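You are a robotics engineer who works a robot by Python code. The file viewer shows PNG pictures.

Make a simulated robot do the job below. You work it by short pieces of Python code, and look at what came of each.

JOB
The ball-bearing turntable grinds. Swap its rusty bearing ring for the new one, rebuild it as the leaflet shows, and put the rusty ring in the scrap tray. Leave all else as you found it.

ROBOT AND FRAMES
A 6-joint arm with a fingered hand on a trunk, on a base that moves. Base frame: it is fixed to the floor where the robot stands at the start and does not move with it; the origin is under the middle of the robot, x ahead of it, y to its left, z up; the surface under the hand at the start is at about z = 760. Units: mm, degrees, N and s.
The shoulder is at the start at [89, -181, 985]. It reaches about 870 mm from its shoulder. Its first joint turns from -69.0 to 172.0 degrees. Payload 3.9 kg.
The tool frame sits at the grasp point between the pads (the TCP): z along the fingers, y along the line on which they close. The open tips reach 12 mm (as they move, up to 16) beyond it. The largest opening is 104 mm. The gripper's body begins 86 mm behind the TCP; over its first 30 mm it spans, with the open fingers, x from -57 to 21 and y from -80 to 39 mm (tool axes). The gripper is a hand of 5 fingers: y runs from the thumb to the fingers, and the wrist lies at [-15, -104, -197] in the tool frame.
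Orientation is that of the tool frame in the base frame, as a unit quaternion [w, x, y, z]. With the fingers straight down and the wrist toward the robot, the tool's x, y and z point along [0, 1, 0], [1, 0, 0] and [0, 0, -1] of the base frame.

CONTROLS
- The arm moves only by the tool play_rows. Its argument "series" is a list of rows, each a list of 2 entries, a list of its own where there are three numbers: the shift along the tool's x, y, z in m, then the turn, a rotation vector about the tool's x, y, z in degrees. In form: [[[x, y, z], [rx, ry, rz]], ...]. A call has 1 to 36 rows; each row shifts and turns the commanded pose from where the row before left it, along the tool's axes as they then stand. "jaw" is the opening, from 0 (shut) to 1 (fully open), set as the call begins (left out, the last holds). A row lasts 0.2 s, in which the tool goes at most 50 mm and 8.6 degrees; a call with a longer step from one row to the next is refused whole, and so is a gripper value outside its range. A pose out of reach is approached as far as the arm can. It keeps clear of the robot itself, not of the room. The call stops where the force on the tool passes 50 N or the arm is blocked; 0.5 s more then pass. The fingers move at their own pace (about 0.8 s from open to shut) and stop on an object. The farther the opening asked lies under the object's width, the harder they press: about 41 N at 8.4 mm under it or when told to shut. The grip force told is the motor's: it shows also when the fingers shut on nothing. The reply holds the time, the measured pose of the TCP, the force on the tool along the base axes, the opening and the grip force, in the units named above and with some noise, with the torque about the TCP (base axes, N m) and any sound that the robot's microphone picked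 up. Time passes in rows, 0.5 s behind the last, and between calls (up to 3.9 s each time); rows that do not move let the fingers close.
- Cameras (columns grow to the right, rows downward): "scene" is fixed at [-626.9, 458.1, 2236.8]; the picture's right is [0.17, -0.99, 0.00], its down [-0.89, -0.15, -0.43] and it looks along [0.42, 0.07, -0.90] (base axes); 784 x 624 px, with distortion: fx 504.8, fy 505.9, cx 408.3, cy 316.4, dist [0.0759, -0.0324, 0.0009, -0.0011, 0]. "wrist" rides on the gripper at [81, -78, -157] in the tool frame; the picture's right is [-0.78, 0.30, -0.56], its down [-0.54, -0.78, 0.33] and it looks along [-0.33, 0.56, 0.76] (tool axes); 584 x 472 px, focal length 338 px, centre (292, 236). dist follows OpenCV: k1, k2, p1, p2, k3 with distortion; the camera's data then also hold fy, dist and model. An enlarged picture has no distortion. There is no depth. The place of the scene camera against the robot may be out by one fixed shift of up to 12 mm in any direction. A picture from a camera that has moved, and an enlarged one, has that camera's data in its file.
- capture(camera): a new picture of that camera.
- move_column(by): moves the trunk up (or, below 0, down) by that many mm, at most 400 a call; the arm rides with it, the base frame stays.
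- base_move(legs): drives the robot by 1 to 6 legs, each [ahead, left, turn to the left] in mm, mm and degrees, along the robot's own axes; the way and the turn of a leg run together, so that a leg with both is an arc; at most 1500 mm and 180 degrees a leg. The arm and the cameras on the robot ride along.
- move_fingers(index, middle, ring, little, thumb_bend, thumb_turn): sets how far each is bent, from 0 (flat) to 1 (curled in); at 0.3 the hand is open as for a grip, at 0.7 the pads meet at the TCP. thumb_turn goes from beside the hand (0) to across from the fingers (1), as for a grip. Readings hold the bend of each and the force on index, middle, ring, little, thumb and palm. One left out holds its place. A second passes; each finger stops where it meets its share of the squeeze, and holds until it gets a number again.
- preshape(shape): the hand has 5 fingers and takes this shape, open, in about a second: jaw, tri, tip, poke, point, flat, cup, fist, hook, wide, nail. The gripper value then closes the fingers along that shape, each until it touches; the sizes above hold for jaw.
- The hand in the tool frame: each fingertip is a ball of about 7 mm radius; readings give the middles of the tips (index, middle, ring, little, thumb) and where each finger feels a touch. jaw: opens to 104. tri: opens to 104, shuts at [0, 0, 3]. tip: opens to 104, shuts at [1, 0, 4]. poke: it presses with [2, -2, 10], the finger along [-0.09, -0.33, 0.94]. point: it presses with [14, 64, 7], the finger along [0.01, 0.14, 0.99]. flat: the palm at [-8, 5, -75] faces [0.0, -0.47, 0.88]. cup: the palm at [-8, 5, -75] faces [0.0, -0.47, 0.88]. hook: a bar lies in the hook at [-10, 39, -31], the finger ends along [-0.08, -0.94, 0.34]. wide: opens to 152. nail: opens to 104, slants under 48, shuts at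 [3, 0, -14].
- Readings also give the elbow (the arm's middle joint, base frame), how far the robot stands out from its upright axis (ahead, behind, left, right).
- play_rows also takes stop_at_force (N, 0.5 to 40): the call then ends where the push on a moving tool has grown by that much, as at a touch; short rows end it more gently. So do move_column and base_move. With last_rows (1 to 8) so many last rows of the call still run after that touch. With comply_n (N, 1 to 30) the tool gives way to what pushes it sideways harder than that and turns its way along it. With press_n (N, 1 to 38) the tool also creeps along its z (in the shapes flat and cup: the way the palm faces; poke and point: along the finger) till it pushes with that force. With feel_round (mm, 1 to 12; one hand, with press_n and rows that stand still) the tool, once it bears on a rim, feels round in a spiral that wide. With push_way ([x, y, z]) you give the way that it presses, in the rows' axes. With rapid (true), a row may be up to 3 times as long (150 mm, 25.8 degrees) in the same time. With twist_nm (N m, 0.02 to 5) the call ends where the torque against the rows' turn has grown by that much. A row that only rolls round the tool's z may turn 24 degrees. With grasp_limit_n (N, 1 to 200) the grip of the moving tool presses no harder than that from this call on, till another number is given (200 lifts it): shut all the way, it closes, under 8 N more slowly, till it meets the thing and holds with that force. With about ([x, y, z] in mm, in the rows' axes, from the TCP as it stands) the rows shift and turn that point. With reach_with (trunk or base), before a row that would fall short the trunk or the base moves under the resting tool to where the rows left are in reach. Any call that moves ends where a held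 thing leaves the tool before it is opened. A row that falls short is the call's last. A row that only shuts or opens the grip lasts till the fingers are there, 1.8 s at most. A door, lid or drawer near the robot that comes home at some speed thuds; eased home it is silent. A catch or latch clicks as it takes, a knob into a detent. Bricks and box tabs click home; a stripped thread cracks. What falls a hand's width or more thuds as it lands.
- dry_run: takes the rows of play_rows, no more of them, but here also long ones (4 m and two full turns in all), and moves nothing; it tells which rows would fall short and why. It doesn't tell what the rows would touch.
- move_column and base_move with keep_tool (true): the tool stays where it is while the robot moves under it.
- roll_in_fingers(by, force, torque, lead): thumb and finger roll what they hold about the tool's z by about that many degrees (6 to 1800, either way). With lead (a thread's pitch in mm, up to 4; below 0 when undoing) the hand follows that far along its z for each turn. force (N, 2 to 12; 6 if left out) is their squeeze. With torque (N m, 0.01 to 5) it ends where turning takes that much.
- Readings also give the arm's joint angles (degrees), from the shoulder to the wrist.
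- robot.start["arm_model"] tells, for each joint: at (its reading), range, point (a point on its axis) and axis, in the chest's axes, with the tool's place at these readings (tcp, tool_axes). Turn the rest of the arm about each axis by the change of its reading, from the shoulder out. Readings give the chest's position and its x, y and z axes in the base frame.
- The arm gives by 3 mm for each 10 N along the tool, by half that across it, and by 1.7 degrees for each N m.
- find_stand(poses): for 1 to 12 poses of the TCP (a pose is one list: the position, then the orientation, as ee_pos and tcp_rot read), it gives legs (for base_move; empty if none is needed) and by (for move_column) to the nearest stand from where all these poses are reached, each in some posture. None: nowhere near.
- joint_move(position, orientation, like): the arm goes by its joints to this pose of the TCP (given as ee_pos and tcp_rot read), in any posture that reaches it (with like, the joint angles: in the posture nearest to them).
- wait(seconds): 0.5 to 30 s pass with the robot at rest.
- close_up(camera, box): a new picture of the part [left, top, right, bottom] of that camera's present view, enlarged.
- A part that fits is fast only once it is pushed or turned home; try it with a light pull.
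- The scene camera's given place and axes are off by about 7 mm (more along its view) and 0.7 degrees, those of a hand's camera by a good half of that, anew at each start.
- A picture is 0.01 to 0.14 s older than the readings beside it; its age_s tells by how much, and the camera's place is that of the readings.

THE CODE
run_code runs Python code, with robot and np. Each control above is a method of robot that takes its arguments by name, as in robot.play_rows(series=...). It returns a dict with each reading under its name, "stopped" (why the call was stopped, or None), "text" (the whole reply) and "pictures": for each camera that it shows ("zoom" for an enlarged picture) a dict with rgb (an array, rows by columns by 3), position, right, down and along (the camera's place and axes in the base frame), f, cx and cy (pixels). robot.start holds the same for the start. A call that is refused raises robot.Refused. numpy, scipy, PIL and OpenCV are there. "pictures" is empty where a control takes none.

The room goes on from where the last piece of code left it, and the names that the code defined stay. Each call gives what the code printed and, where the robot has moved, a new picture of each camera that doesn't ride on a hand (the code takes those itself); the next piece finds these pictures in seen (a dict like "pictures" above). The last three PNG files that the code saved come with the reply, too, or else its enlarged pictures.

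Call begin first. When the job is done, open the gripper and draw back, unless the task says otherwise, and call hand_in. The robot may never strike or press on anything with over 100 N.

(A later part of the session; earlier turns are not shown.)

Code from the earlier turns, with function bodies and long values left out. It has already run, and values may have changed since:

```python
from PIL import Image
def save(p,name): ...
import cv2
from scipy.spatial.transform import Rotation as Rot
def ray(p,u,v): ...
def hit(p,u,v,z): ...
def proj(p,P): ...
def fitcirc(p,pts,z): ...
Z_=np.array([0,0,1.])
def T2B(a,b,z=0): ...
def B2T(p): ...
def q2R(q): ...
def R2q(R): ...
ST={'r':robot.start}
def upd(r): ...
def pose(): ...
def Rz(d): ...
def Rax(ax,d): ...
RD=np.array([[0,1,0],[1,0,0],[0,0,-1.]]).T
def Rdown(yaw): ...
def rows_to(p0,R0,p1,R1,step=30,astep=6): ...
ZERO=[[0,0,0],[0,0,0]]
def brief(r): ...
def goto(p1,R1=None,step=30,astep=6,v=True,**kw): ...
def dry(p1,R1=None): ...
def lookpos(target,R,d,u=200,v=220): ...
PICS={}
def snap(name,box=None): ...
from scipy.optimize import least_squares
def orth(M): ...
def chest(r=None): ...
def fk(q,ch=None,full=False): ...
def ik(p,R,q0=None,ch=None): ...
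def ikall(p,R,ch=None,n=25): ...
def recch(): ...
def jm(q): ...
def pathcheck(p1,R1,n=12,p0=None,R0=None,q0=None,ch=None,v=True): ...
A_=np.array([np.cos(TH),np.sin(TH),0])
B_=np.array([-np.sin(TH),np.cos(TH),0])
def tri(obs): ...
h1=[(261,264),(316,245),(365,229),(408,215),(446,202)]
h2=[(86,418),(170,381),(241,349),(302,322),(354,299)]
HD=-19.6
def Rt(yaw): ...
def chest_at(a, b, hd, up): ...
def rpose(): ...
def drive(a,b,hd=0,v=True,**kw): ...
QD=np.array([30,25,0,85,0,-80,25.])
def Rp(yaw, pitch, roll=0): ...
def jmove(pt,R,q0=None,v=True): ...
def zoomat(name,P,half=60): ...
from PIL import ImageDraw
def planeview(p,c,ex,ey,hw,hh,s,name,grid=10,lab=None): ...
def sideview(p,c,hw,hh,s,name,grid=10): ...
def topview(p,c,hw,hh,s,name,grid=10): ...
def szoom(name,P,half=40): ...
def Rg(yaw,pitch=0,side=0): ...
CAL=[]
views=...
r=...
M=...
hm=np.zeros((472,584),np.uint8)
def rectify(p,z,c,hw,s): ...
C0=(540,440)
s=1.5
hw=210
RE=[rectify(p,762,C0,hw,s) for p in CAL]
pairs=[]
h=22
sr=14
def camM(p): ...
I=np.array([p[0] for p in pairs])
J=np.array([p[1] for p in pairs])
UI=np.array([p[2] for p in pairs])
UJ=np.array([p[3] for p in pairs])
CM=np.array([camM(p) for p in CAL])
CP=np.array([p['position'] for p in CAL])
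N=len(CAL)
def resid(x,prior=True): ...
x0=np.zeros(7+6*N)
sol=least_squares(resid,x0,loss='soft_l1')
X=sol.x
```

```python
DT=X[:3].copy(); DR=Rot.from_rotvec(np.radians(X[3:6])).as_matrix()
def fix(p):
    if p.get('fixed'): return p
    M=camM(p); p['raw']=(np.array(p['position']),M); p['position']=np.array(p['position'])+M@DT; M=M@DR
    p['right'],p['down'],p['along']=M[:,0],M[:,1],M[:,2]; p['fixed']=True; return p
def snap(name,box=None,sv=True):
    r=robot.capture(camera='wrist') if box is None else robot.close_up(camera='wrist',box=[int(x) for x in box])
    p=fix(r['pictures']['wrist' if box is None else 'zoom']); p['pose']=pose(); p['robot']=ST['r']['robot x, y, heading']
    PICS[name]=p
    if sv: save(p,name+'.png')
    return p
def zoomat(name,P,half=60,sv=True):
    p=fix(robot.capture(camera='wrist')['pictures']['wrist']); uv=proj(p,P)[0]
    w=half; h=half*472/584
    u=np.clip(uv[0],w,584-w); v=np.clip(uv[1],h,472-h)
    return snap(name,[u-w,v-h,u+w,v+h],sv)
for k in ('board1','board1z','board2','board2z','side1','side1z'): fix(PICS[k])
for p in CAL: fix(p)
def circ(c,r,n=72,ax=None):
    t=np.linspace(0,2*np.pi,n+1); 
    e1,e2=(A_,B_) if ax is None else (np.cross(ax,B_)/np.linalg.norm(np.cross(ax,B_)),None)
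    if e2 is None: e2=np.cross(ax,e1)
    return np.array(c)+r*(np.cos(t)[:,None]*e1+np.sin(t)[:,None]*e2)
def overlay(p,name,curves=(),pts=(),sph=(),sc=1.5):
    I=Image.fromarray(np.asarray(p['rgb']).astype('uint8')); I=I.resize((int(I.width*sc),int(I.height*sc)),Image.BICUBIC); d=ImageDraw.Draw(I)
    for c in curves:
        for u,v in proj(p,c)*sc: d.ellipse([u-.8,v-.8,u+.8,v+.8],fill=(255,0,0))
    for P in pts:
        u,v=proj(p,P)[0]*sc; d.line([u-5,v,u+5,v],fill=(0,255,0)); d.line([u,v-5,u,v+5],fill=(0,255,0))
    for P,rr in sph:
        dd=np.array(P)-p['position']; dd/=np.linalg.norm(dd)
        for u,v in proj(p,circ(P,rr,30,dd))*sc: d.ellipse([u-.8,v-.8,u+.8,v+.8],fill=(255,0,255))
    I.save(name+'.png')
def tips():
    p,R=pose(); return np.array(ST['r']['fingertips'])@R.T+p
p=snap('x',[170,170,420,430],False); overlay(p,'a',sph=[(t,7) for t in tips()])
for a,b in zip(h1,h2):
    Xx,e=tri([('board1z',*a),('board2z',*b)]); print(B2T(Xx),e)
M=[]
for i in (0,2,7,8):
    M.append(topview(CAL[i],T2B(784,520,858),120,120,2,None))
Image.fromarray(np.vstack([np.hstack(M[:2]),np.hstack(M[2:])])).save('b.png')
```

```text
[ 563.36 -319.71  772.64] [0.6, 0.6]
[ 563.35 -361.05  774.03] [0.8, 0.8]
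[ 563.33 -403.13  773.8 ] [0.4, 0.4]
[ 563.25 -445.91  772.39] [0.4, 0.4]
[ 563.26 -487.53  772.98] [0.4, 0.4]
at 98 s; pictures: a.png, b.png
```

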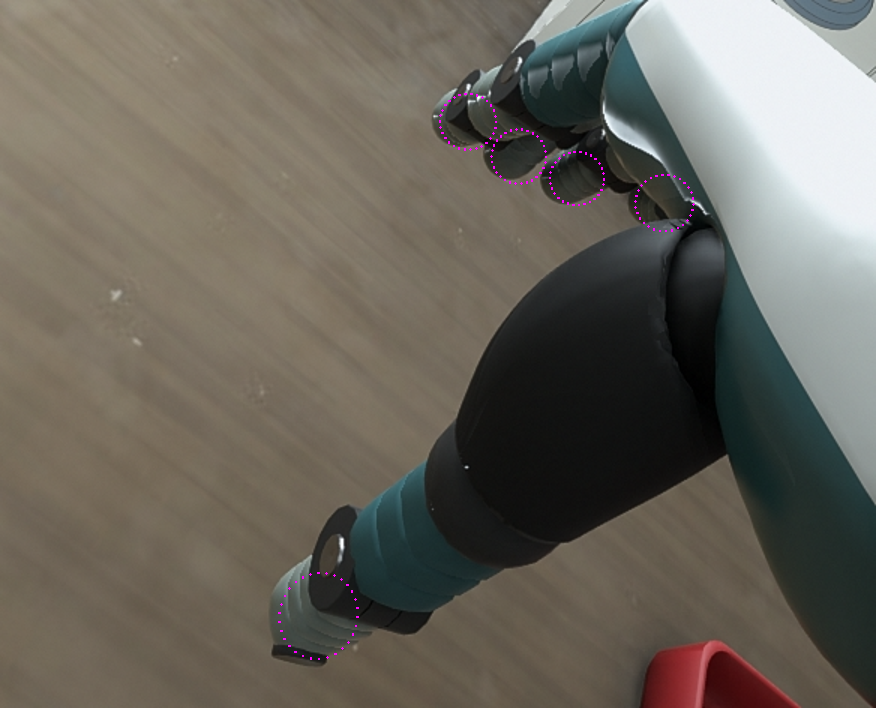

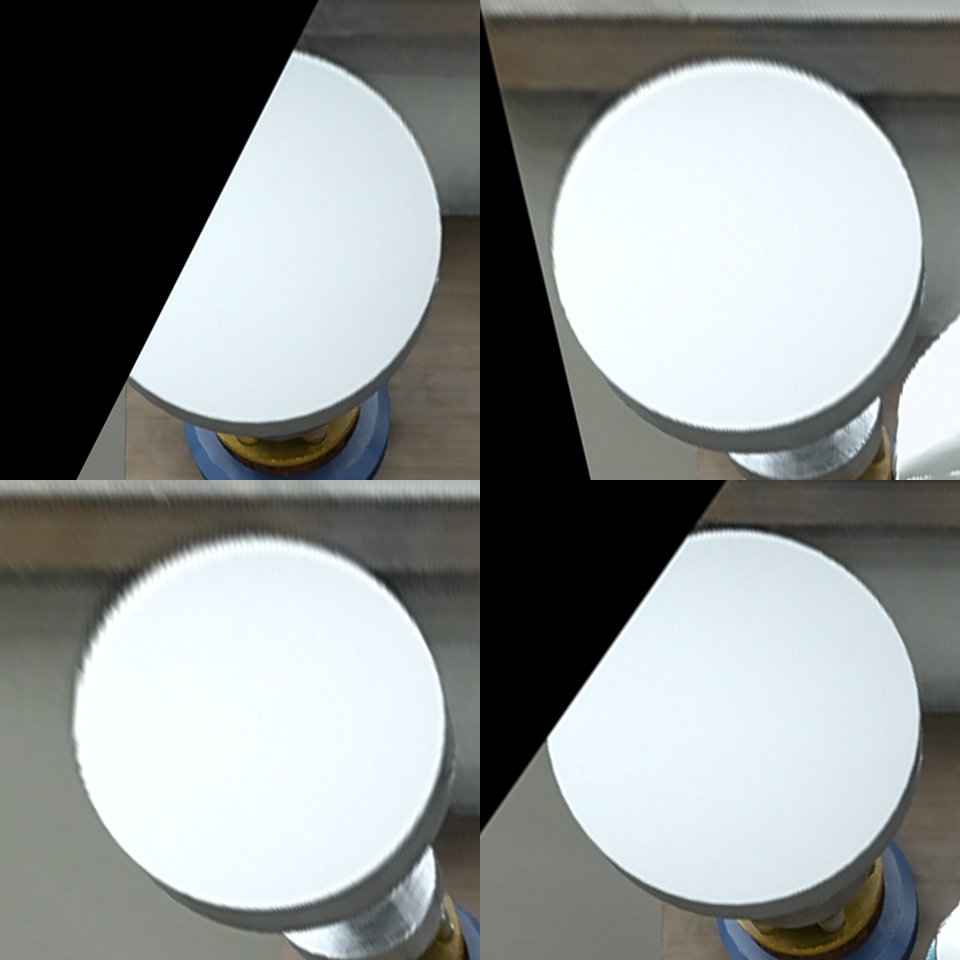

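```python
from scipy.ndimage import map_coordinates, gaussian_filter
def edgepts(p,c,r,sr=3,n=90,ax=None,sign=0,arc=None,ch=None,thr=4,mask=True):
    """edge pixels near a circle; sr search range mm; sign +1: brighter outside, -1: darker outside; arc: (from,to) deg, 0=towards camera"""
    im=np.asarray(p['rgb']).astype(float)
    G=[gaussian_filter(im[...,k],0.7) for k in range(3)] if ch is None else [gaussian_filter(im@np.array(ch,float),0.7)]
    c=np.array(c,float); ax=Z_ if ax is None else np.array(ax)
    e1=p['position']-c; e1=e1-ax*(e1@ax); e1/=np.linalg.norm(e1); e2=np.cross(ax,e1)
    out=[]
    for t in np.radians(np.linspace(*(arc or (0,360)),n,endpoint=False)):
        d=np.cos(t)*e1+np.sin(t)*e2; tg=np.cross(ax,d)
        u0,u1,u2=proj(p,[c+r*d,c+(r+sr)*d,c+r*d+tg*.5]); T=(u2-u0)/np.linalg.norm(u2-u0); Nn=np.array([-T[1],T[0]])
        L=(u1-u0)@Nn; Nn=Nn*np.sign(L); L=max(abs(L),2.0)
        ss=np.arange(-L-.5,L+.51,0.25); U=u0+ss[:,None]*Nn
        if U.min()<2 or U[:,0].max()>im.shape[1]-2 or U[:,1].max()>im.shape[0]-2: continue
        if mask and abs(p['f']-338.2)<1 and hm[int(u0[1]),int(u0[0])]: continue
        pr=np.array([np.mean([map_coordinates(g,[U[:,1]+k*T[1]-.5,U[:,0]+k*T[0]-.5],order=1) for k in (-1,0,1)],0) for g in G])
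        gr=np.gradient(gaussian_filter(pr,(0,2),mode='nearest'),axis=1)*4
        sc_=np.sqrt((gr**2).mean(0)) if sign==0 else sign*gr.mean(0)
        k=sc_.argmax()
        if 1<k<len(ss)-2 and sc_[k]>thr: out.append(U[k])
    return np.array(out).reshape(-1,2)
def hits(p,U,c,ax=Z_):
    d=p['along']+((U[:,0]-p['cx'])/p['f'])[:,None]*p['right']+((U[:,1]-p['cy'])/p['f'])[:,None]*p['down']
    return p['position']+d*(((np.array(c)-p['position'])@ax)/(d@ax))[:,None]
def fitc(ps,c,r,free='xy',srs=(4,2,1.2),v=True,**kw):
    if isinstance(ps,dict): ps=[ps]
    x=np.r_[B2T(c),r,0,0]; idx=[{'x':0,'y':1,'z':2,'r':3,'u':4,'w':5}[k] for k in free]
    def axis(x): a=Z_+A_*np.tan(np.radians(x[4]))+B_*np.tan(np.radians(x[5])); return a/np.linalg.norm(a)
    for sr in srs:
        E=[edgepts(p,T2B(*x[:3]),x[3],sr,ax=axis(x),**kw) for p in ps]
        def f(y):
            xx=x.copy(); xx[idx]=y; cc=T2B(*xx[:3])
            return np.concatenate([np.linalg.norm(hits(p,U,cc,axis(xx))-cc,axis=1)-xx[3] for p,U in zip(ps,E)])
        if sum(len(e) for e in E)<6: print('few edges'); return x
        s_=least_squares(f,x[idx],loss='cauchy',f_scale=0.3); x[idx]=s_.x
    if v: print('fit',x,'n',[len(e) for e in E],'med',round(float(np.median(np.abs(s_.fun))),2))
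    return x
x=fitc([CAL[i] for i in (0,1,2,7,8,10)],T2B(785,511.5,858),92.5,'xyzr',sign=-1,thr=15)
x=fitc([CAL[i] for i in (0,1,2,4,7,8,9,10,11)],T2B(785,511.5,760),73,'xyzr',arc=(-70,70),sign=1,ch=(1,0,0))
sideview(PICS['side1z'],T2B(785,511.5,810),110,70,5,'a');
```

```text
fit [789.37 514.41 855.23  94.33   0.     0.  ] n [51, 51, 90, 90, 67, 90] med 0.79
fit [788.17 514.54 759.59  74.78   0.     0.  ] n [90, 90, 59, 63, 87, 77, 66, 90, 90] med 0.35
at 98 s; pictures: a.png
```

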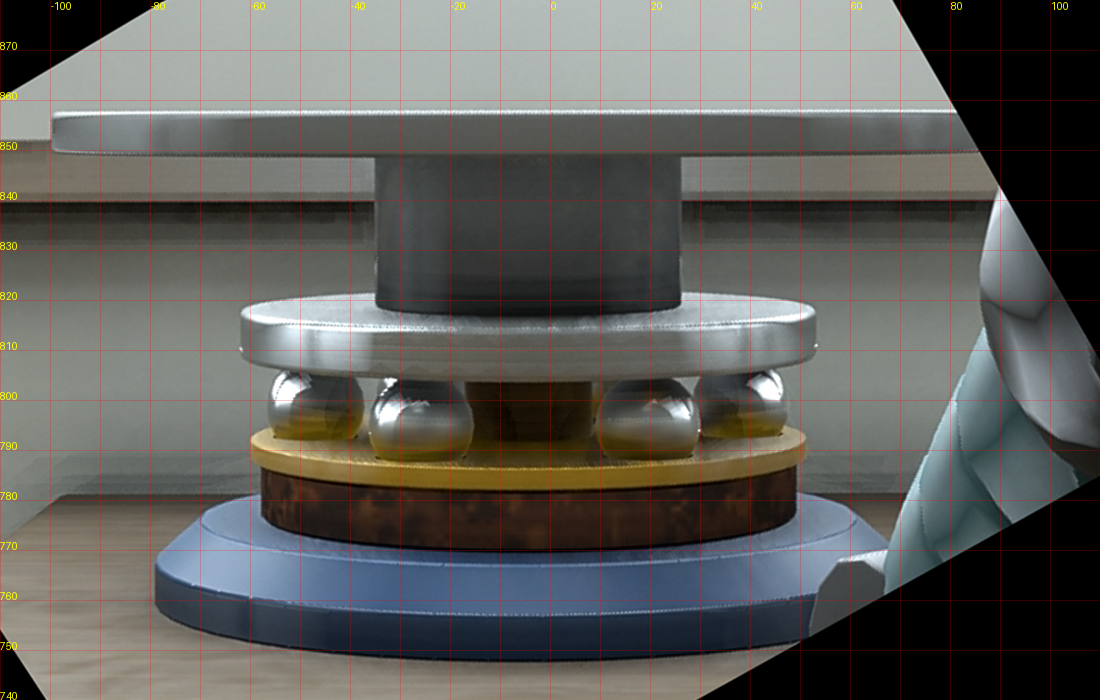

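```python
CT=np.array([788.3,514.5])
goto(T2B(560,380,930),Rt(0))
r=drive(0,790,25)
RA=Rp(-10,90,180)
qa=np.array([17,23,0,79,-18,-54,-127.])
for rad,z,tl in ((200,950,0),(200,853,0),(130,853,0),(52,853,0),(52,853,15),(52,920,15),(52,795,15),(130,795,0)):
    R=Rp(-10,90+tl,180); pt=T2B(*CT,z)-RA[:,2]*rad; q,e=ik(pt,R,qa); print(rad,z,tl,q.round(),round(e,1),B2T(fk(q,None,True)[2][2]))
```

```text
t 99.8 pos [655.2 170.1 929.1] z-ax [ 0.    0.01 -1.  ] F [0.1, -0.8, 0.4] T [0.0, 0.02, 0.01] w 102.7 gf 0.0 stop: None
robot [ -2.73 791.97  24.9 ] tcpT [563.66 709.49 928.9 ] stop None t 102.9
200 950 0 [ -11.   44.    0.  126.   -2.  -75. -119.] 0.0 [163.01 417.2  967.48]
200 853 0 [ -12.   29.    0.  112.  -13.  -59. -124.] 0.0 [119.82 472.34 919.14]
130 853 0 [  -0.   30.    0.   99.   -8.  -56. -130.] 0.0 [175.93 491.89 919.25]
52 853 0 [  15.   29.    0.   82.   -4.  -50. -138.] 0.0 [239.82 526.98 929.31]
52 853 15 [  11.   27.    0.   72.  -31.  -30. -115.] 0.0 [221.5  531.73 918.57]
52 920 15 [  11.   31.    0.   85.  -19.  -41. -125.] 0.0 [226.33 511.32 929.19]
52 795 15 [ 14.  25.   0.  56. -55. -19. -92.] 0.0 [229.94 545.99 917.58]
130 795 0 [   1.   25.    0.   89.  -14.  -46. -128.] 0.0 [167.67 515.24 906.38]
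at 103 s; pictures: scene
```

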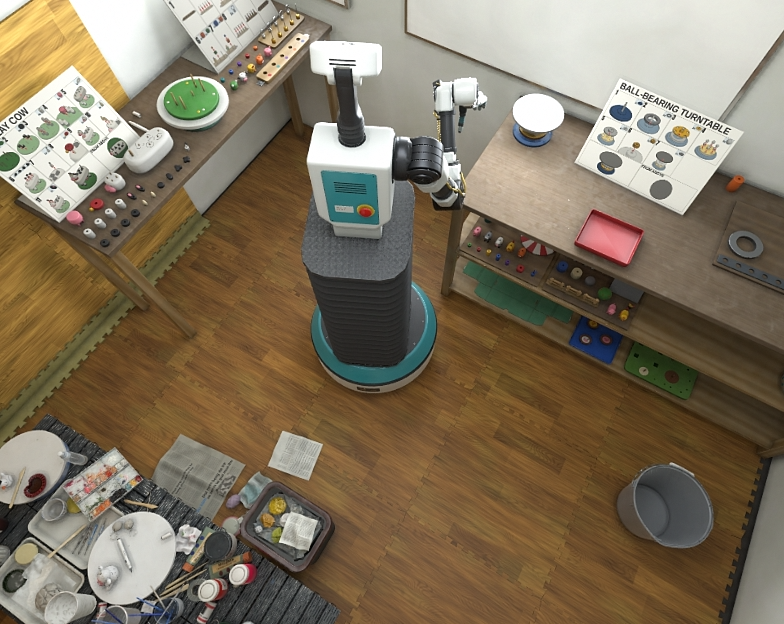

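```python
jmove(T2B(*CT,950)-RA[:,2]*200,RA,[-11,44,0,126,-2,-75,-119])
r=goto(T2B(*CT,880)-RA[:,2]*150,RA,jaw=0.22); print(r['fingertips'])
r=upd(robot.wait(seconds=1)); brief(r)
p=snap('a'); 
x=fitc(p,T2B(*CT,857.5),95,'xy',sign=-1,thr=15)
overlay(p,'a',[circ(T2B(*CT,857.5),95),circ(T2B(*CT,760),75),circ(T2B(*CT,849.5),95)])
szoom('b',T2B(740,520,850),55);
```

```text
t 107.2 pos [741.5 318.2 950. ] z-ax [ 0.87 -0.49 -0.  ] F [-0.6, -0.4, 1.0] T [-0.01, -0.03, 0.0] w 102.7 gf 0.1 stop: None
[-11.1, 43.5, 0.0, 127.1, -2.4, -75.7, -119.1]
t 108.8 pos [784.3 293.6 878.5] z-ax [ 0.87 -0.49 -0.  ] F [-0.6, 0.0, 0.7] T [0.01, 0.03, -0.02] w 24.0 gf 0.0 stop: None
[[6.0, 17.9, 3.3], [-9.9, 17.6, 3.6], [-27.8, 18.9, 0.4], [-42.8, 21.2, -12.1], [-0.3, -19.8, 2.6]]
t 109.8 pos [784.3 293.8 878.5] z-ax [ 0.87 -0.5  -0.  ] F [-0.1, -0.1, 0.2] T [-0.02, -0.01, 0.04] w 22.4 gf 0.1 stop: None
fit [784.8  515.91 857.5   95.     0.     0.  ] n [66] med 0.38
at 110 s; pictures: scene, a.png, b.png
```

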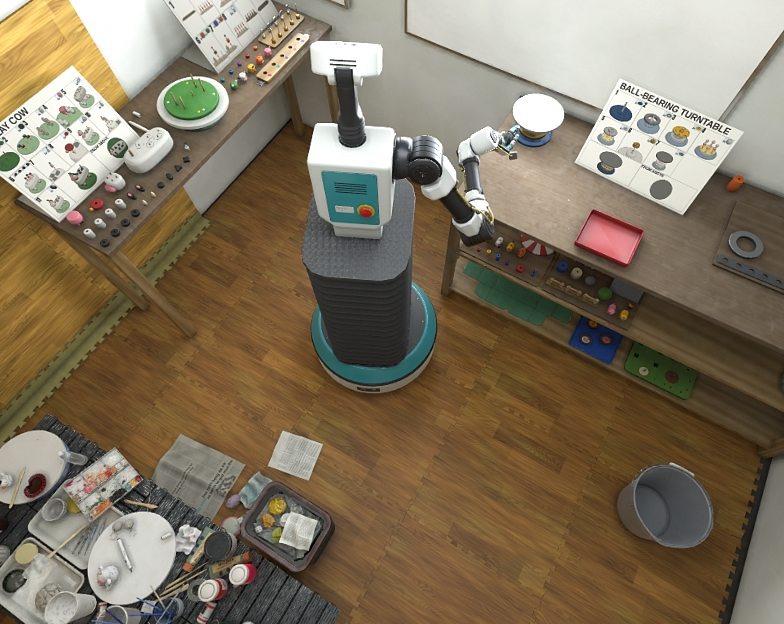

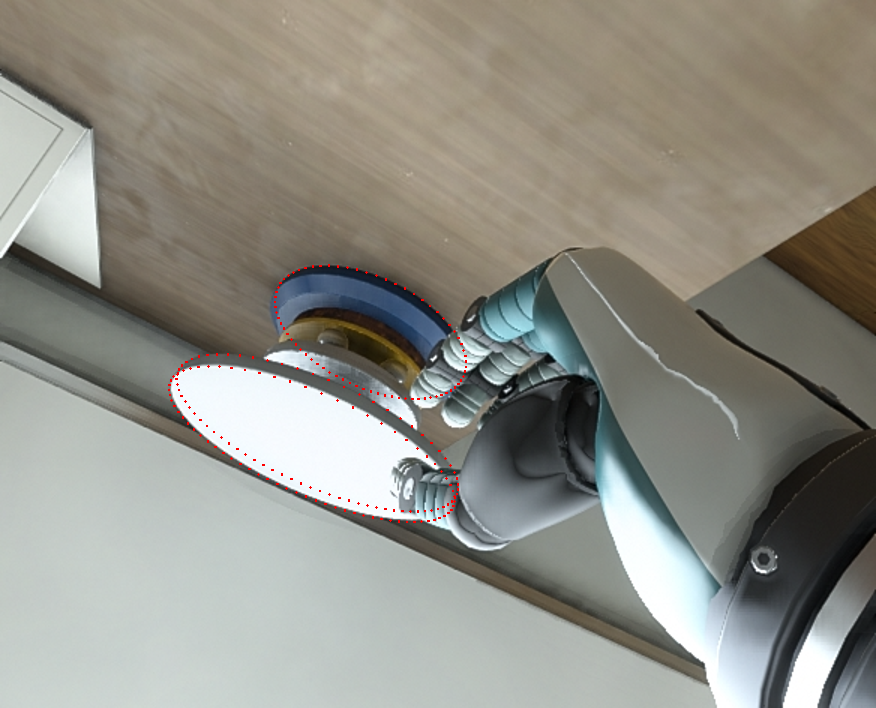

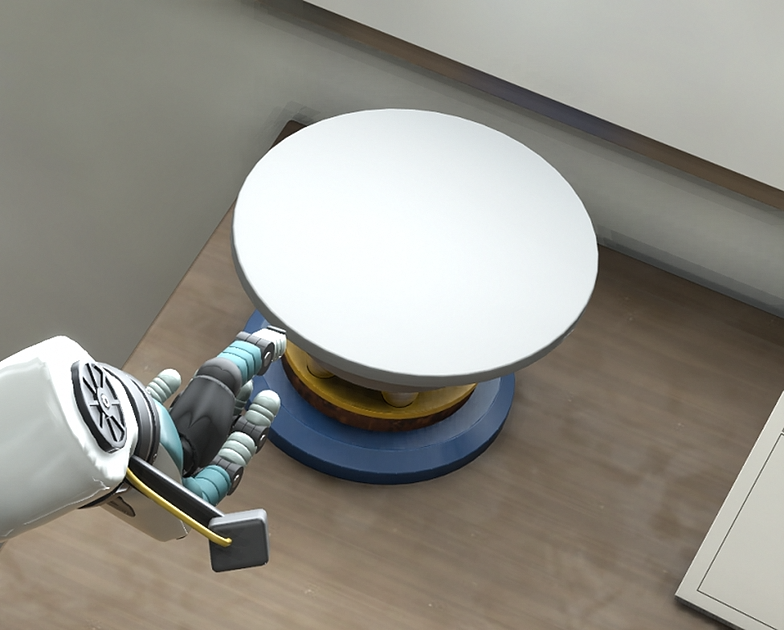

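```python
def settle(p1,R1,n=3,tol=0.7,v=True,**kw):
    for k in range(n):
        p,R=pose(); e=np.linalg.norm(p-p1); ea=np.degrees(np.linalg.norm(Rot.from_matrix(R.T@R1).as_rotvec()))
        if e<tol and ea<0.35: break
        r=goto(p1,R1,v=False,**kw)
        if r['stopped']: print('stopped',r['stopped']); break
    p,R=pose()
    if v: print('settled',B2T(p),'err',B2T(p-p1),np.degrees(Rot.from_matrix(R@R1.T).as_rotvec()),'F',ST['r']['ft_force'])
def meas(n=4):
    rs=[upd(robot.wait(seconds=0.5)) for k in range(n)]
    P=np.array([r['ee_pos'] for r in rs]); F=np.array([r['ft_force'] for r in rs]); Tq=np.array([r['ft_torque'] for r in rs])
    return P,F,Tq
x=fitc(p,T2B(*CT,857.5),95,'xyz',sign=-1,thr=15)
pt=T2B(*CT,856)-RA[:,2]*125
goto(pt,RA); settle(pt,RA)
P,F,Tq=meas(5); print(P,F,Tq)
p=snap('a',[60,180,360,422]); 
x=fitc(p,T2B(*CT,857.5),95,'xyz',sign=-1,thr=15)
overlay(p,'a',[circ(T2B(*CT,857.5),95),circ(T2B(*CT,760),75),circ(T2B(*CT,849.5),95)],sph=[(t,7) for t in tips()])
```

```text
fit [788.84 514.8  856.15  95.     0.     0.  ] n [66] med 0.03
t 110.6 pos [807.2 281.6 857. ] z-ax [ 0.87 -0.5   0.01] F [0.0, 0.0, 0.3] T [-0.03, -0.02, 0.0] w 22.4 gf 0.0 stop: None
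settled [665.25 538.35 856.6 ] err [0.06 2.15 0.6 ] [ 0.16 -0.28 -0.31] F [-0.4, -0.3, -0.8]
[[807.2 284.1 856.5]
 [807.1 284.1 856.4]
 [807.2 284.1 856.4]
 [807.2 284.1 856.5]
 [807.2 284.1 856.5]] [[ 0.  -0.8 -0.9]
 [ 0.5  1.1 -0.4]
 [-0.5 -0.9  0.2]
 [ 0.  -0.4  0.4]
 [-0.3  0.3  0.3]] [[ 0.    0.04  0.02]
 [-0.03  0.02 -0.01]
 [ 0.02 -0.02 -0.03]
 [ 0.    0.03  0.  ]
 [ 0.04  0.    0.  ]]
fit [791.81 513.36 855.21  95.     0.     0.  ] n [73] med 0.19
at 115 s; pictures: scene, a.png
```

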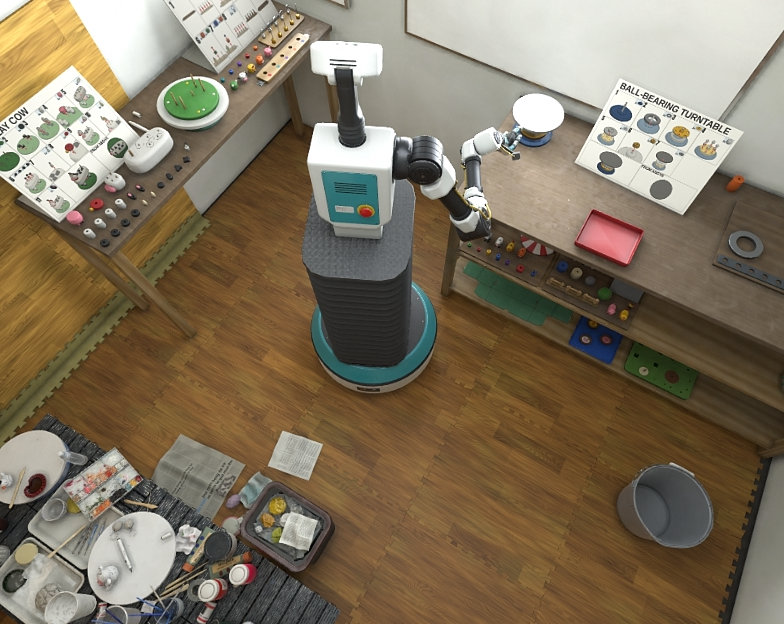

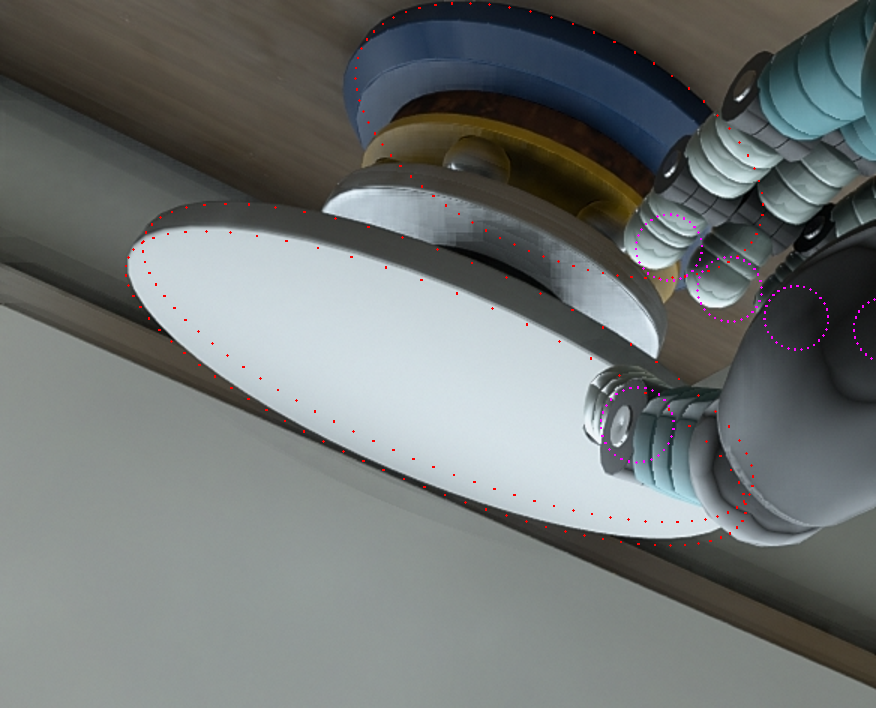

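```python
for p_ in CAL[:3]+[PICS['a']]:
    pp_,RR_=p_['pose']; print(RR_.T@(p_['position']-pp_),RR_.T@p_['along']*100)
CT=np.array([788.6,514.6])
pt=T2B(*CT,854.5)-RA[:,2]*54+RA[:,0]*4
r=goto(T2B(*CT,854.5)-RA[:,2]*112+RA[:,0]*4,RA)
r=goto(pt,RA,step=5,stop_at_force=4); print(r['text'])
p=snap('a',[60,180,400,455]); szoom('b',T2B(760,520,850),45);
```

```text
[  80.02  -85.16 -163.62] [-33.55  55.55  76.08]
[  77.87  -86.89 -163.71] [-33.05  55.61  76.26]
[  80.38  -84.17 -160.68] [-33.5   55.43  76.2 ]
[  83.76  -84.11 -163.23] [-33.26  55.51  76.24]
t 115.7 pos [815.3 271.2 854.8] z-ax [ 0.87 -0.49 -0.01] F [0.4, -0.7, -0.3] T [-0.01, 0.03, 0.02] w 22.4 gf 0.0 stop: None
t 118.6 pos [867.3 243.8 854.5] z-ax [ 0.87 -0.49 -0.01] F [-0.7, 0.5, 1.4] T [0.05, 0.01, -0.03] w 22.0 gf 0.1 stop: None
time: 118.6
ee_pos: [867.3, 243.8, 854.5]
tcp_rot: [0.356, -0.358, 0.612, -0.609]
ft_force: [-0.7, 0.5, 1.4]
ft_torque: [0.05, 0.01, -0.03]
grip_width: 22.0
gripper_force: 0.1
shape: jaw
bend: [0.61, 0.63, 0.61, 0.61, 0.6, 1.0]
finger forces: [0.1, 1.9, 0.0, 0.1, 0.0, 0.0]
fingertips: [[6.0, 17.9, 3.3], [-10.9, 16.9, 4.1], [-27.8, 18.9, 0.4], [-42.8, 21.2, -12.1], [-0.3, -19.8, 2.6]]
touch: [-, [-10.4, 38.1, -1.9], -, -, -]
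joint angles: [13.3, 30.3, 0.0, 83.9, -2.6, -51.3, -137.8]
elbow: [396.4, 409.5, 931.8]
joints allow a turn about the tool's z of: [60.0, -150.0]
trunk travel left (down, up): [-313.0, 145.0]
robot x, y, heading: [263.0, 746.9, 5.3]
stands out: [583.0, 308.0, 289.0, 577.0]
chest position: [247.3, 741.6, 1209.0]
chest axes: [[0.9938, 0.0952, -0.057], [-0.0952, 0.9955, 0.0031], [0.057, 0.0024, 0.9984]]
at 119 s; pictures: scene, a.png, b.png
```

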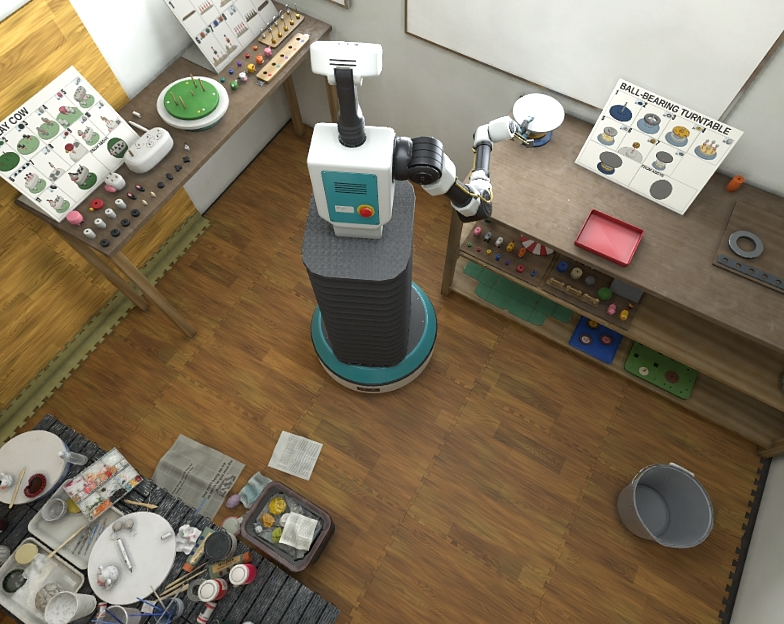

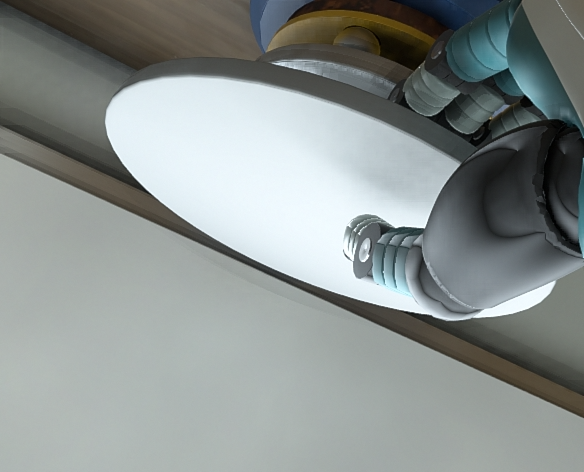

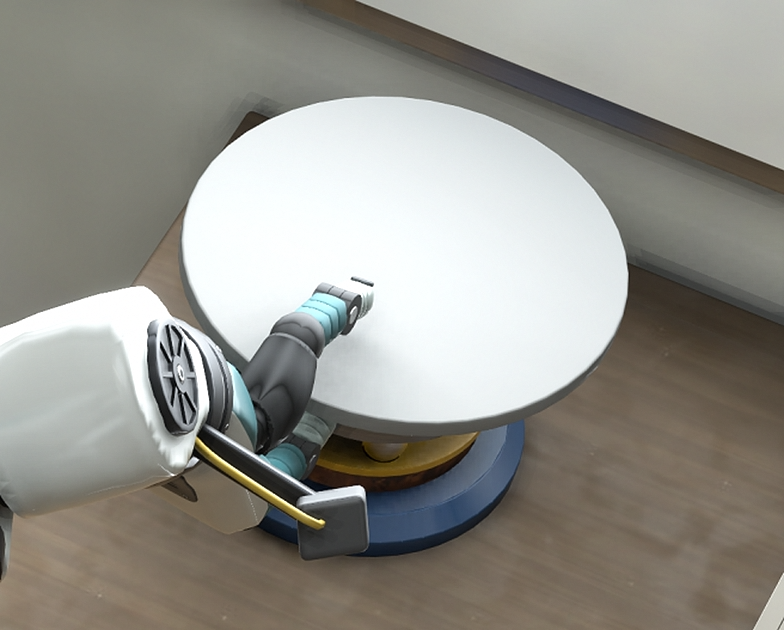

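```python
ALL=CAL+[PICS[k] for k in ('board1','board2','side1','x','a')]
ts=np.array([p_['pose'][1].T@(p_['raw'][0]-p_['pose'][0]) for p_ in ALL]); Rs=Rot.from_matrix([p_['pose'][1].T@p_['raw'][1] for p_ in ALL])
print(ts.mean(0),ts.std(0)); RCT=Rs.mean().as_matrix(); print(RCT.T, np.degrees((Rs*Rs.mean().inv()).as_rotvec()).std(0))
print(ts)
for k in range(3):
    p_=robot.capture(camera='wrist')['pictures']['wrist']; print(p_['position'],p_['along']*100)
```

```text
[  81.    -78.31 -156.51] [1.3  0.76 0.92]
[[-0.78  0.3  -0.56]
 [-0.53 -0.78  0.33]
 [-0.33  0.56  0.76]] [0.07 0.07 0.1 ]
[[  80.95  -78.   -157.74]
 [  78.85  -79.74 -157.82]
 [  81.31  -77.01 -154.79]
 [  82.82  -78.42 -155.38]
 [  79.92  -77.85 -156.71]
 [  80.46  -78.56 -157.08]
 [  79.84  -78.63 -155.95]
 [  80.43  -79.62 -156.63]
 [  80.07  -78.56 -155.66]
 [  82.17  -79.17 -157.47]
 [  81.11  -78.29 -157.12]
 [  82.96  -78.31 -155.9 ]
 [  80.18  -78.27 -155.24]
 [  79.68  -78.3  -157.27]
 [  80.23  -77.35 -156.33]
 [  82.96  -78.31 -155.9 ]
 [  83.11  -76.87 -157.65]]
[689.5 248.5 932.2] [ 82.53  -8.02 -55.91]
[689.5 248.5 932.2] [ 82.53  -8.02 -55.91]
[689.5 248.5 932.2] [ 82.53  -8.02 -55.91]
at 119 s; pictures: none, as the robot has not moved
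```

```python
TCT=np.array([81.0,-78.25,-156.6])
def pose():
    r=ST['r']
    if ST.get('pr') is not r:
        p_=robot.capture(camera='wrist')['pictures']['wrist']; R=camM(p_)@RCT.T
        ST['pose']=(np.array(p_['position'])-R@TCT,R); ST['pr']=r
    return ST['pose'][0].copy(),ST['pose'][1].copy()
def brief(r):
    p,R=pose()
    print('t',r['time'],'T',B2T(p),'F',B2T(r['ft_force']),'Tq',B2T(r['ft_torque']),'w',r['grip_width'],'gf',r['gripper_force'],'ff',r['finger forces'],'stop:',r['stopped'], *[l for l in r['text'].split('\n') if l.startswith(('sound','heard'))])
def rel(d,n=1,z=0,**kw):   # shift in table axes, from the commanded pose
    p,R=pose(); dd=R.T@T2B(*d)/1000/n
    r=upd(robot.play_rows(series=[[dd.tolist(),[0,0,0]]]*n+[ZERO]*z,**kw)); brief(r); return r
def hold(n=3,**kw):
    r=upd(robot.play_rows(series=[ZERO]*n,**kw)); brief(r); return r
print(B2T(pose()[0]))
r=hold(4,jaw=0.14); print(r['fingertips'])
p,R=pose(); r=rel((0,0,852.5-p[2]),2,2); print(r['text'])
```

```text
[733.87 518.83 853.24]
t 121.1 T [734.42 518.73 853.72] F [-0.03  0.09  0.2 ] Tq [0.   0.02 0.  ] w 13.2 gf 0.0 ff [0.0, 0.0, 0.0, 0.0, 0.0, 0.0] stop: stopped in row 4: the held thing left the tool; the commanded pose is now the measured one
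[[6.0, 15.1, 3.7], [-10.3, 13.4, 3.4], [-27.1, 15.0, 0.9], [-43.5, 16.6, -11.8], [-0.1, -14.6, 3.1]]
t 121.8 T [734.12 518.62 853.57] F [ 0.35 -0.09  0.5 ] Tq [ 0.01 -0.04  0.03] w 13.2 gf 0.2 ff [0.0, 0.1, 0.0, 0.1, 0.0, 0.0] stop: stopped in row 2: the held thing left the tool; the commanded pose is now the measured one
time: 121.8
ee_pos: [867.4, 243.5, 854.8]
tcp_rot: [0.356, -0.358, 0.612, -0.609]
ft_force: [0.3, -0.2, 0.5]
ft_torque: [0.0, -0.04, 0.03]
grip_width: 13.2
gripper_force: 0.2
shape: jaw
bend: [0.64, 0.64, 0.64, 0.64, 0.65, 1.0]
finger forces: [0.0, 0.1, 0.0, 0.1, 0.0, 0.0]
fingertips: [[6.0, 15.1, 3.7], [-10.3, 13.4, 3.4], [-27.1, 15.0, 0.9], [-43.5, 16.6, -11.8], [-0.1, -14.6, 3.1]]
joint angles: [13.2, 30.4, 0.0, 84.0, -2.7, -51.4, -137.8]
elbow: [396.4, 409.5, 931.8]
joints allow a turn about the tool's z of: [60.0, -150.0]
trunk travel left (down, up): [-313.0, 145.0]
robot x, y, heading: [263.0, 746.9, 5.3]
stands out: [583.0, 308.0, 289.0, 578.0]
chest position: [247.7, 741.2, 1209.0]
chest axes: [[0.9938, 0.0952, -0.0573], [-0.0952, 0.9955, 0.0034], [0.0573, 0.0021, 0.9984]]
stopped in row 2: the held thing left the tool; the commanded pose is now the measured one
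at 122 s; pictures: scene
```

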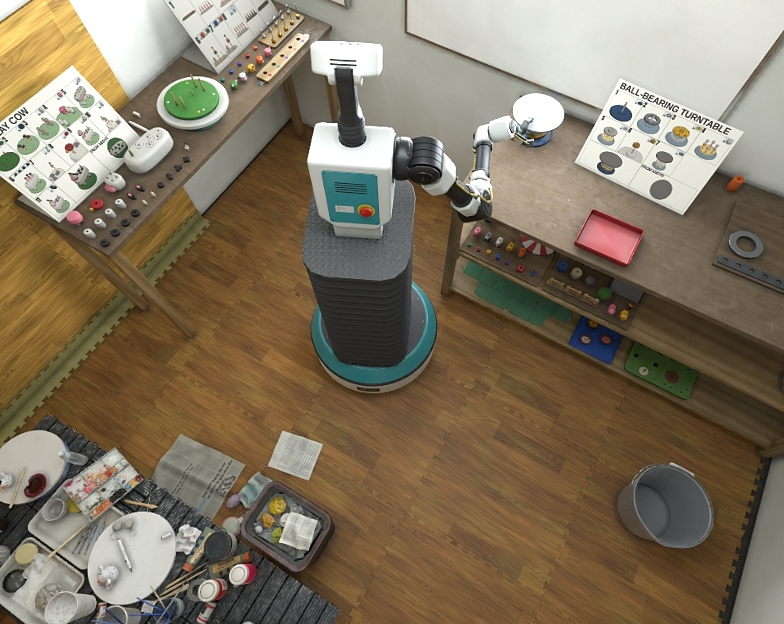

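```python
def platfit(name='a',x0=None,box=(60,180,400,455),free='xyzuw',srs=(6,3,1.5),sv=True):
    p=snap(name,box,False)
    x=fitc2(p,x0,free,srs,sign=-1,thr=10)
    ax=axis_(x)
    if sv: overlay(p,name,[circ(T2B(*x[:3]),x[3],90,ax)])
    return x
def axis_(x): a=Z_+A_*np.tan(np.radians(x[4]))+B_*np.tan(np.radians(x[5])); return a/np.linalg.norm(a)
def fitc2(ps,x0,free='xy',srs=(4,2,1.2),v=True,**kw):
    if isinstance(ps,dict): ps=[ps]
    x=np.array(x0,float); idx=[{'x':0,'y':1,'z':2,'r':3,'u':4,'w':5}[k] for k in free]
    for sr in srs:
        E=[edgepts(p,T2B(*x[:3]),x[3],sr,ax=axis_(x),**kw) for p in ps]
        def f(y):
            xx=x.copy(); xx[idx]=y; cc=T2B(*xx[:3]); out=[]
            for p,U in zip(ps,E):
                H=hits(p,U,cc,axis_(xx))-cc; H=H/np.linalg.norm(H,axis=1)[:,None]; Q=cc+H*xx[3]
                u0=proj(p,Q); T=proj(p,Q+np.cross(axis_(xx),H)*.2)-u0; T/=np.linalg.norm(T,axis=1)[:,None]
                out.append((U-u0)[:,0]*T[:,1]-(U-u0)[:,1]*T[:,0])
            return np.concatenate(out)
        if sum(len(e) for e in E)<6: print('few edges'); return x
        s_=least_squares(f,x[idx],loss='soft_l1',f_scale=1.0); s_=least_squares(f,s_.x,loss='cauchy',f_scale=0.5); x[idx]=s_.x
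    if v: print('fit',x,'n',[len(e) for e in E],'inl',int((np.abs(s_.fun)<1).sum()),'med px',round(float(np.median(np.abs(s_.fun))),2))
    return x
XP=platfit('a',[788.6,514.6,856,95,0,0])
XP=platfit('a',[788.6,514.6,856,95,0,0],free='xyz')
r=hold(5,jaw=0.0); print(r['text'])
XP=platfit('b',XP)
```

```text
fit [792.06 515.   854.55  95.    -0.1    0.01] n [81] inl 78 med px 0.03
fit [791.93 514.94 854.62  95.     0.     0.  ] n [81] inl 79 med px 0.26
t 123.6 T [732.88 518.09 853.79] F [-0.62 -3.93  0.  ] Tq [-0.15  0.09 -0.12] w 1.0 gf 40.8 ff [23.5, 9.8, 5.3, 1.2, 40.2, 0.0] stop: None
time: 123.6
ee_pos: [867.4, 241.8, 855.1]
tcp_rot: [0.353, -0.359, 0.612, -0.61]
ft_force: [-1.9, -3.5, 0.0]
mean force: [-0.69, -0.94, 0.03]
ft_torque: [-0.11, 0.13, -0.12]
grip_width: 1.0
gripper_force: 40.8
shape: jaw
bend: [0.69, 0.7, 0.7, 0.71, 0.7, 1.0]
finger forces: [23.5, 9.8, 5.3, 1.2, 40.2, 0.0]
fingertips: [[6.1, 8.9, 4.2], [-12.9, 8.2, 3.5], [-28.4, 7.3, 1.0], [-41.0, 6.5, -13.1], [1.4, -6.9, 3.5]]
touch: [[7.6, 4.6, 4.1], [-13.0, 3.6, 2.3], [-28.7, 1.6, 1.2], [-42.2, 1.6, -12.7], [0.1, -3.0, 3.5]]
joint angles: [13.3, 30.3, 0.0, 83.9, -3.1, -51.7, -137.8]
elbow: [396.4, 409.5, 931.8]
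joints allow a turn about the tool's z of: [60.0, -150.0]
trunk travel left (down, up): [-313.0, 145.0]
robot x, y, heading: [263.0, 746.9, 5.3]
stands out: [583.0, 308.0, 289.0, 579.0]
chest position: [247.4, 740.8, 1209.0]
chest axes: [[0.9938, 0.0951, -0.057], [-0.0951, 0.9955, 0.0036], [0.0571, 0.0018, 0.9984]]
fit [790.29 512.96 856.94  95.    -1.32  -4.66] n [81] inl 80 med px 0.14
at 124 s; pictures: scene, a.png, b.png
```

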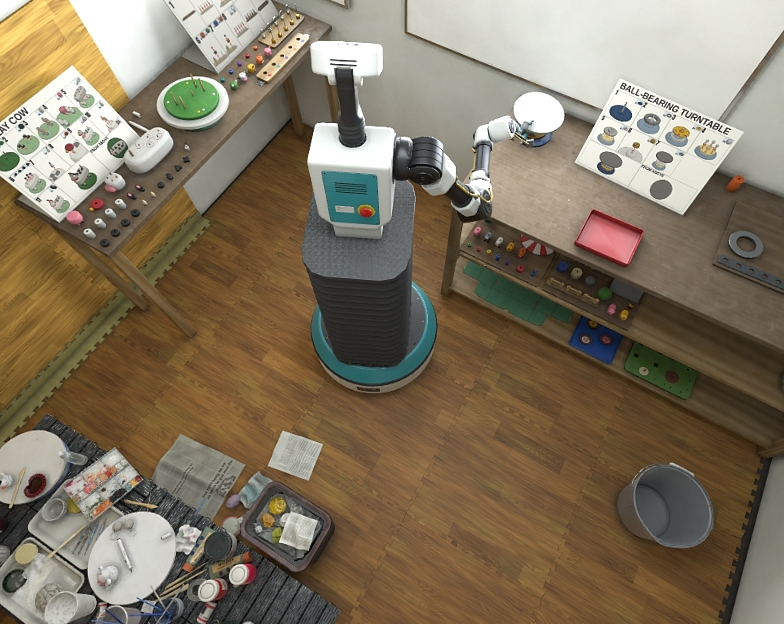

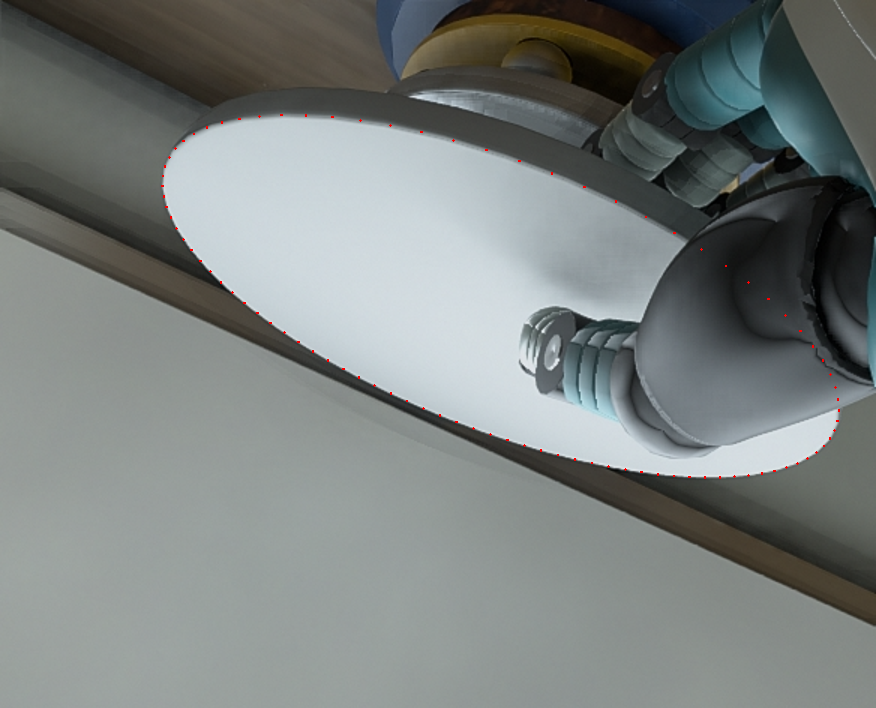

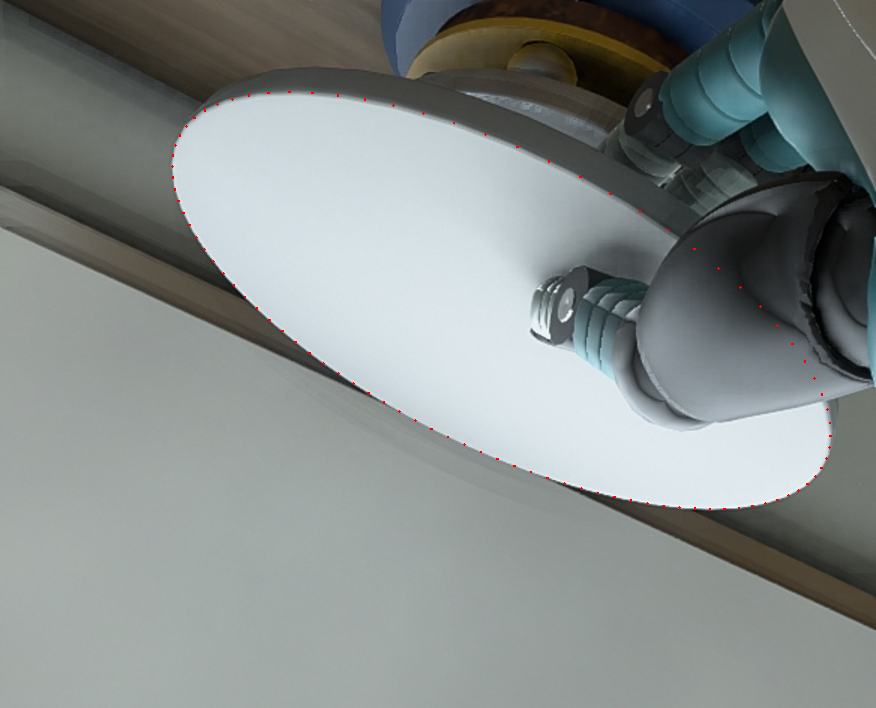

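```python
x=fitc2(PICS['a'],[789,514.6,855.5,93.7,0,0],'xyzuw',(4,2,1),sign=-1,thr=10); PC0=x.copy()
XP=fitc2(PICS['b'],[787,513,858,93.7,-1.3,-4.6],'xyzuw',(4,2,1),sign=-1,thr=10)
def intool(x):
    p,R=pose(); return R.T@(T2B(*x[:3])-p),R.T@axis_(x)
def fromtool(ct,r):
    p,R=pose(); c=B2T(p+R@ct[0]); a=B2T(R@ct[1]); return np.r_[c,r,np.degrees(np.arctan(a[0]/a[2])),np.degrees(np.arctan(a[1]/a[2]))]
def align(x,target,frac=1.0,step=2,astep=1.0,**kw):
    p,R=pose(); ax=axis_(x); rv=np.cross(ax,Z_); rv=rv/(np.linalg.norm(rv)+1e-12)*np.arccos(ax[2])*frac
    Q=Rot.from_rotvec(rv).as_matrix(); c=T2B(*x[:3]); c1=c+(T2B(*target)-c)
    p1=c1+Q@(p-c); rows=rows_to(p,R,p1,Q@R,step,astep)
    r=upd(robot.play_rows(series=rows[:33]+[ZERO]*3,**kw)); brief(r); print('   mean F',B2T(r.get('mean force',[0,0,0])))
    return r
def pstep(target,name='a',**kw):
    global XP
    ct=intool(XP); r=align(XP,target,**kw); XP=platfit(name,fromtool(ct,XP[3])); c=intool(XP); print('   in tool',c[0],c[1]*57.3); return r
pstep([PC0[0],PC0[1],PC0[2]+1.5]);
```

```text
fit [788.89 514.35 855.72  93.7   -0.1    0.01] n [80] inl 77 med px 0.02
fit [787.11 512.35 858.1   93.7   -1.31  -4.66] n [81] inl 79 med px 0.15
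t 125.3 T [735.3  520.14 854.81] F [-2.23 -2.39 -0.2 ] Tq [-0.13  0.09 -0.13] w 0.0 gf 41.1 ff [23.4, 9.5, 5.3, 1.2, 39.6, 0.1] stop: None
   mean F [-2.3  -1.99  0.31]
fit [789.65 514.55 857.56  93.7    0.54  -1.35] n [81] inl 79 med px 0.06
   in tool [-3.56 -3.92 54.46] [  6.57 -56.92  -0.09]
at 125 s; pictures: scene, a.png
```

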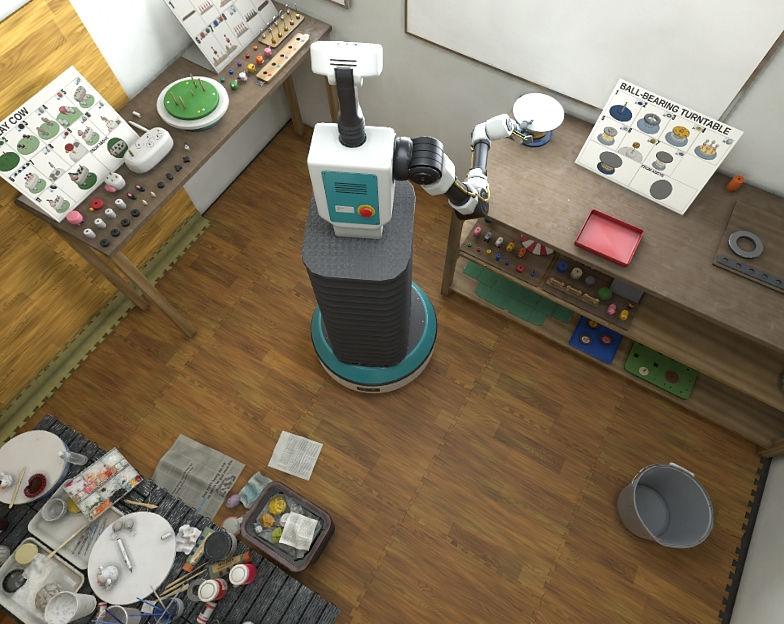

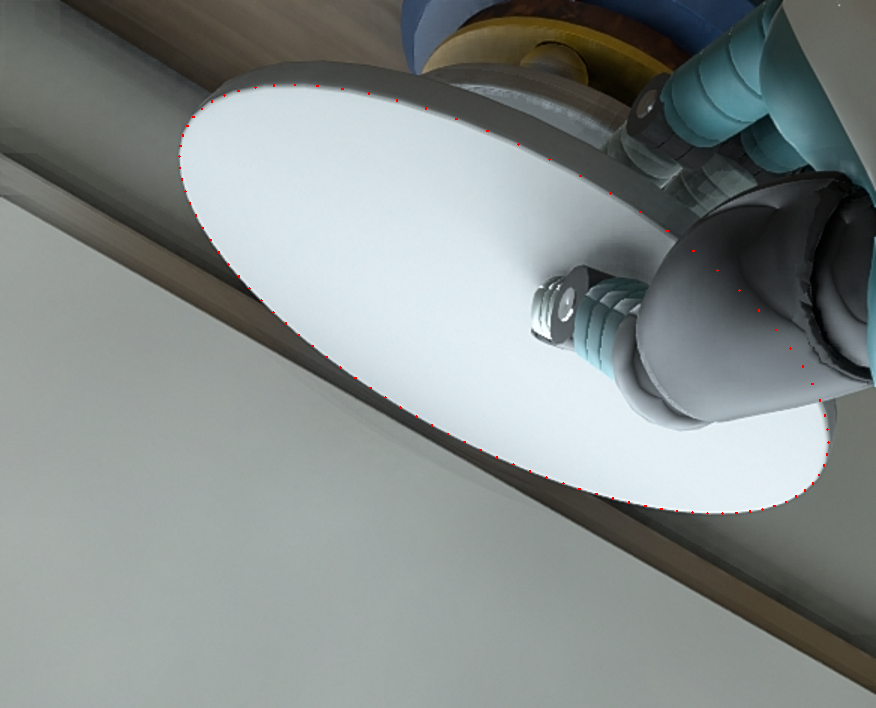

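```python
tg=np.array([788.6,514.0,858.5])
for k in range(3):
    r=pstep(tg); f=B2T(r['mean force']); tg[:2]+=np.clip(f[:2]*0.15,-.6,.6); tg[2]+=2.5
    if np.linalg.norm(f)>8: break
szoom('b',T2B(780,520,830),40);
```

```text
t 126.4 T [734.95 518.81 855.03] F [ 0.13 -0.38 -0.5 ] Tq [-0.08  0.11 -0.1 ] w 0.0 gf 41.3 ff [24.4, 9.9, 5.3, 0.8, 38.8, 0.1] stop: None
   mean F [-0.81 -1.28  0.1 ]
fit [789.47 513.72 857.66  93.7    0.64  -1.34] n [82] inl 81 med px 0.04
   in tool [-4.02 -3.35 54.57] [  7.28 -56.83   0.58]
t 127.5 T [734.78 519.41 856.23] F [-0.31 -0.32 -2.5 ] Tq [-0.03  0.17 -0.03] w 0.0 gf 41.0 ff [25.6, 10.3, 4.7, 0.0, 37.9, 0.1] stop: None
   mean F [ 0.3  -0.1  -2.71]
fit [789.41 514.69 857.75  93.7    2.11  -1.15] n [82] inl 80 med px 0.04
   in tool [-4.66 -1.44 54.64] [  7.96 -56.67   2.99]
t 128.8 T [733.6  518.17 860.22] F [ 0.58 -0.75 -3.2 ] Tq [-0.    0.18  0.  ] w 0.0 gf 40.8 ff [25.7, 10.2, 4.9, 0.1, 37.9, 0.0] stop: None
   mean F [ 0.3   0.01 -2.79]
fit [788.3  513.71 862.74  93.7    1.27  -0.36] n [83] inl 78 med px 0.04
   in tool [-5.02 -0.54 54.71] [  7.97 -56.59   4.11]
at 129 s; pictures: scene, a.png, b.png
```

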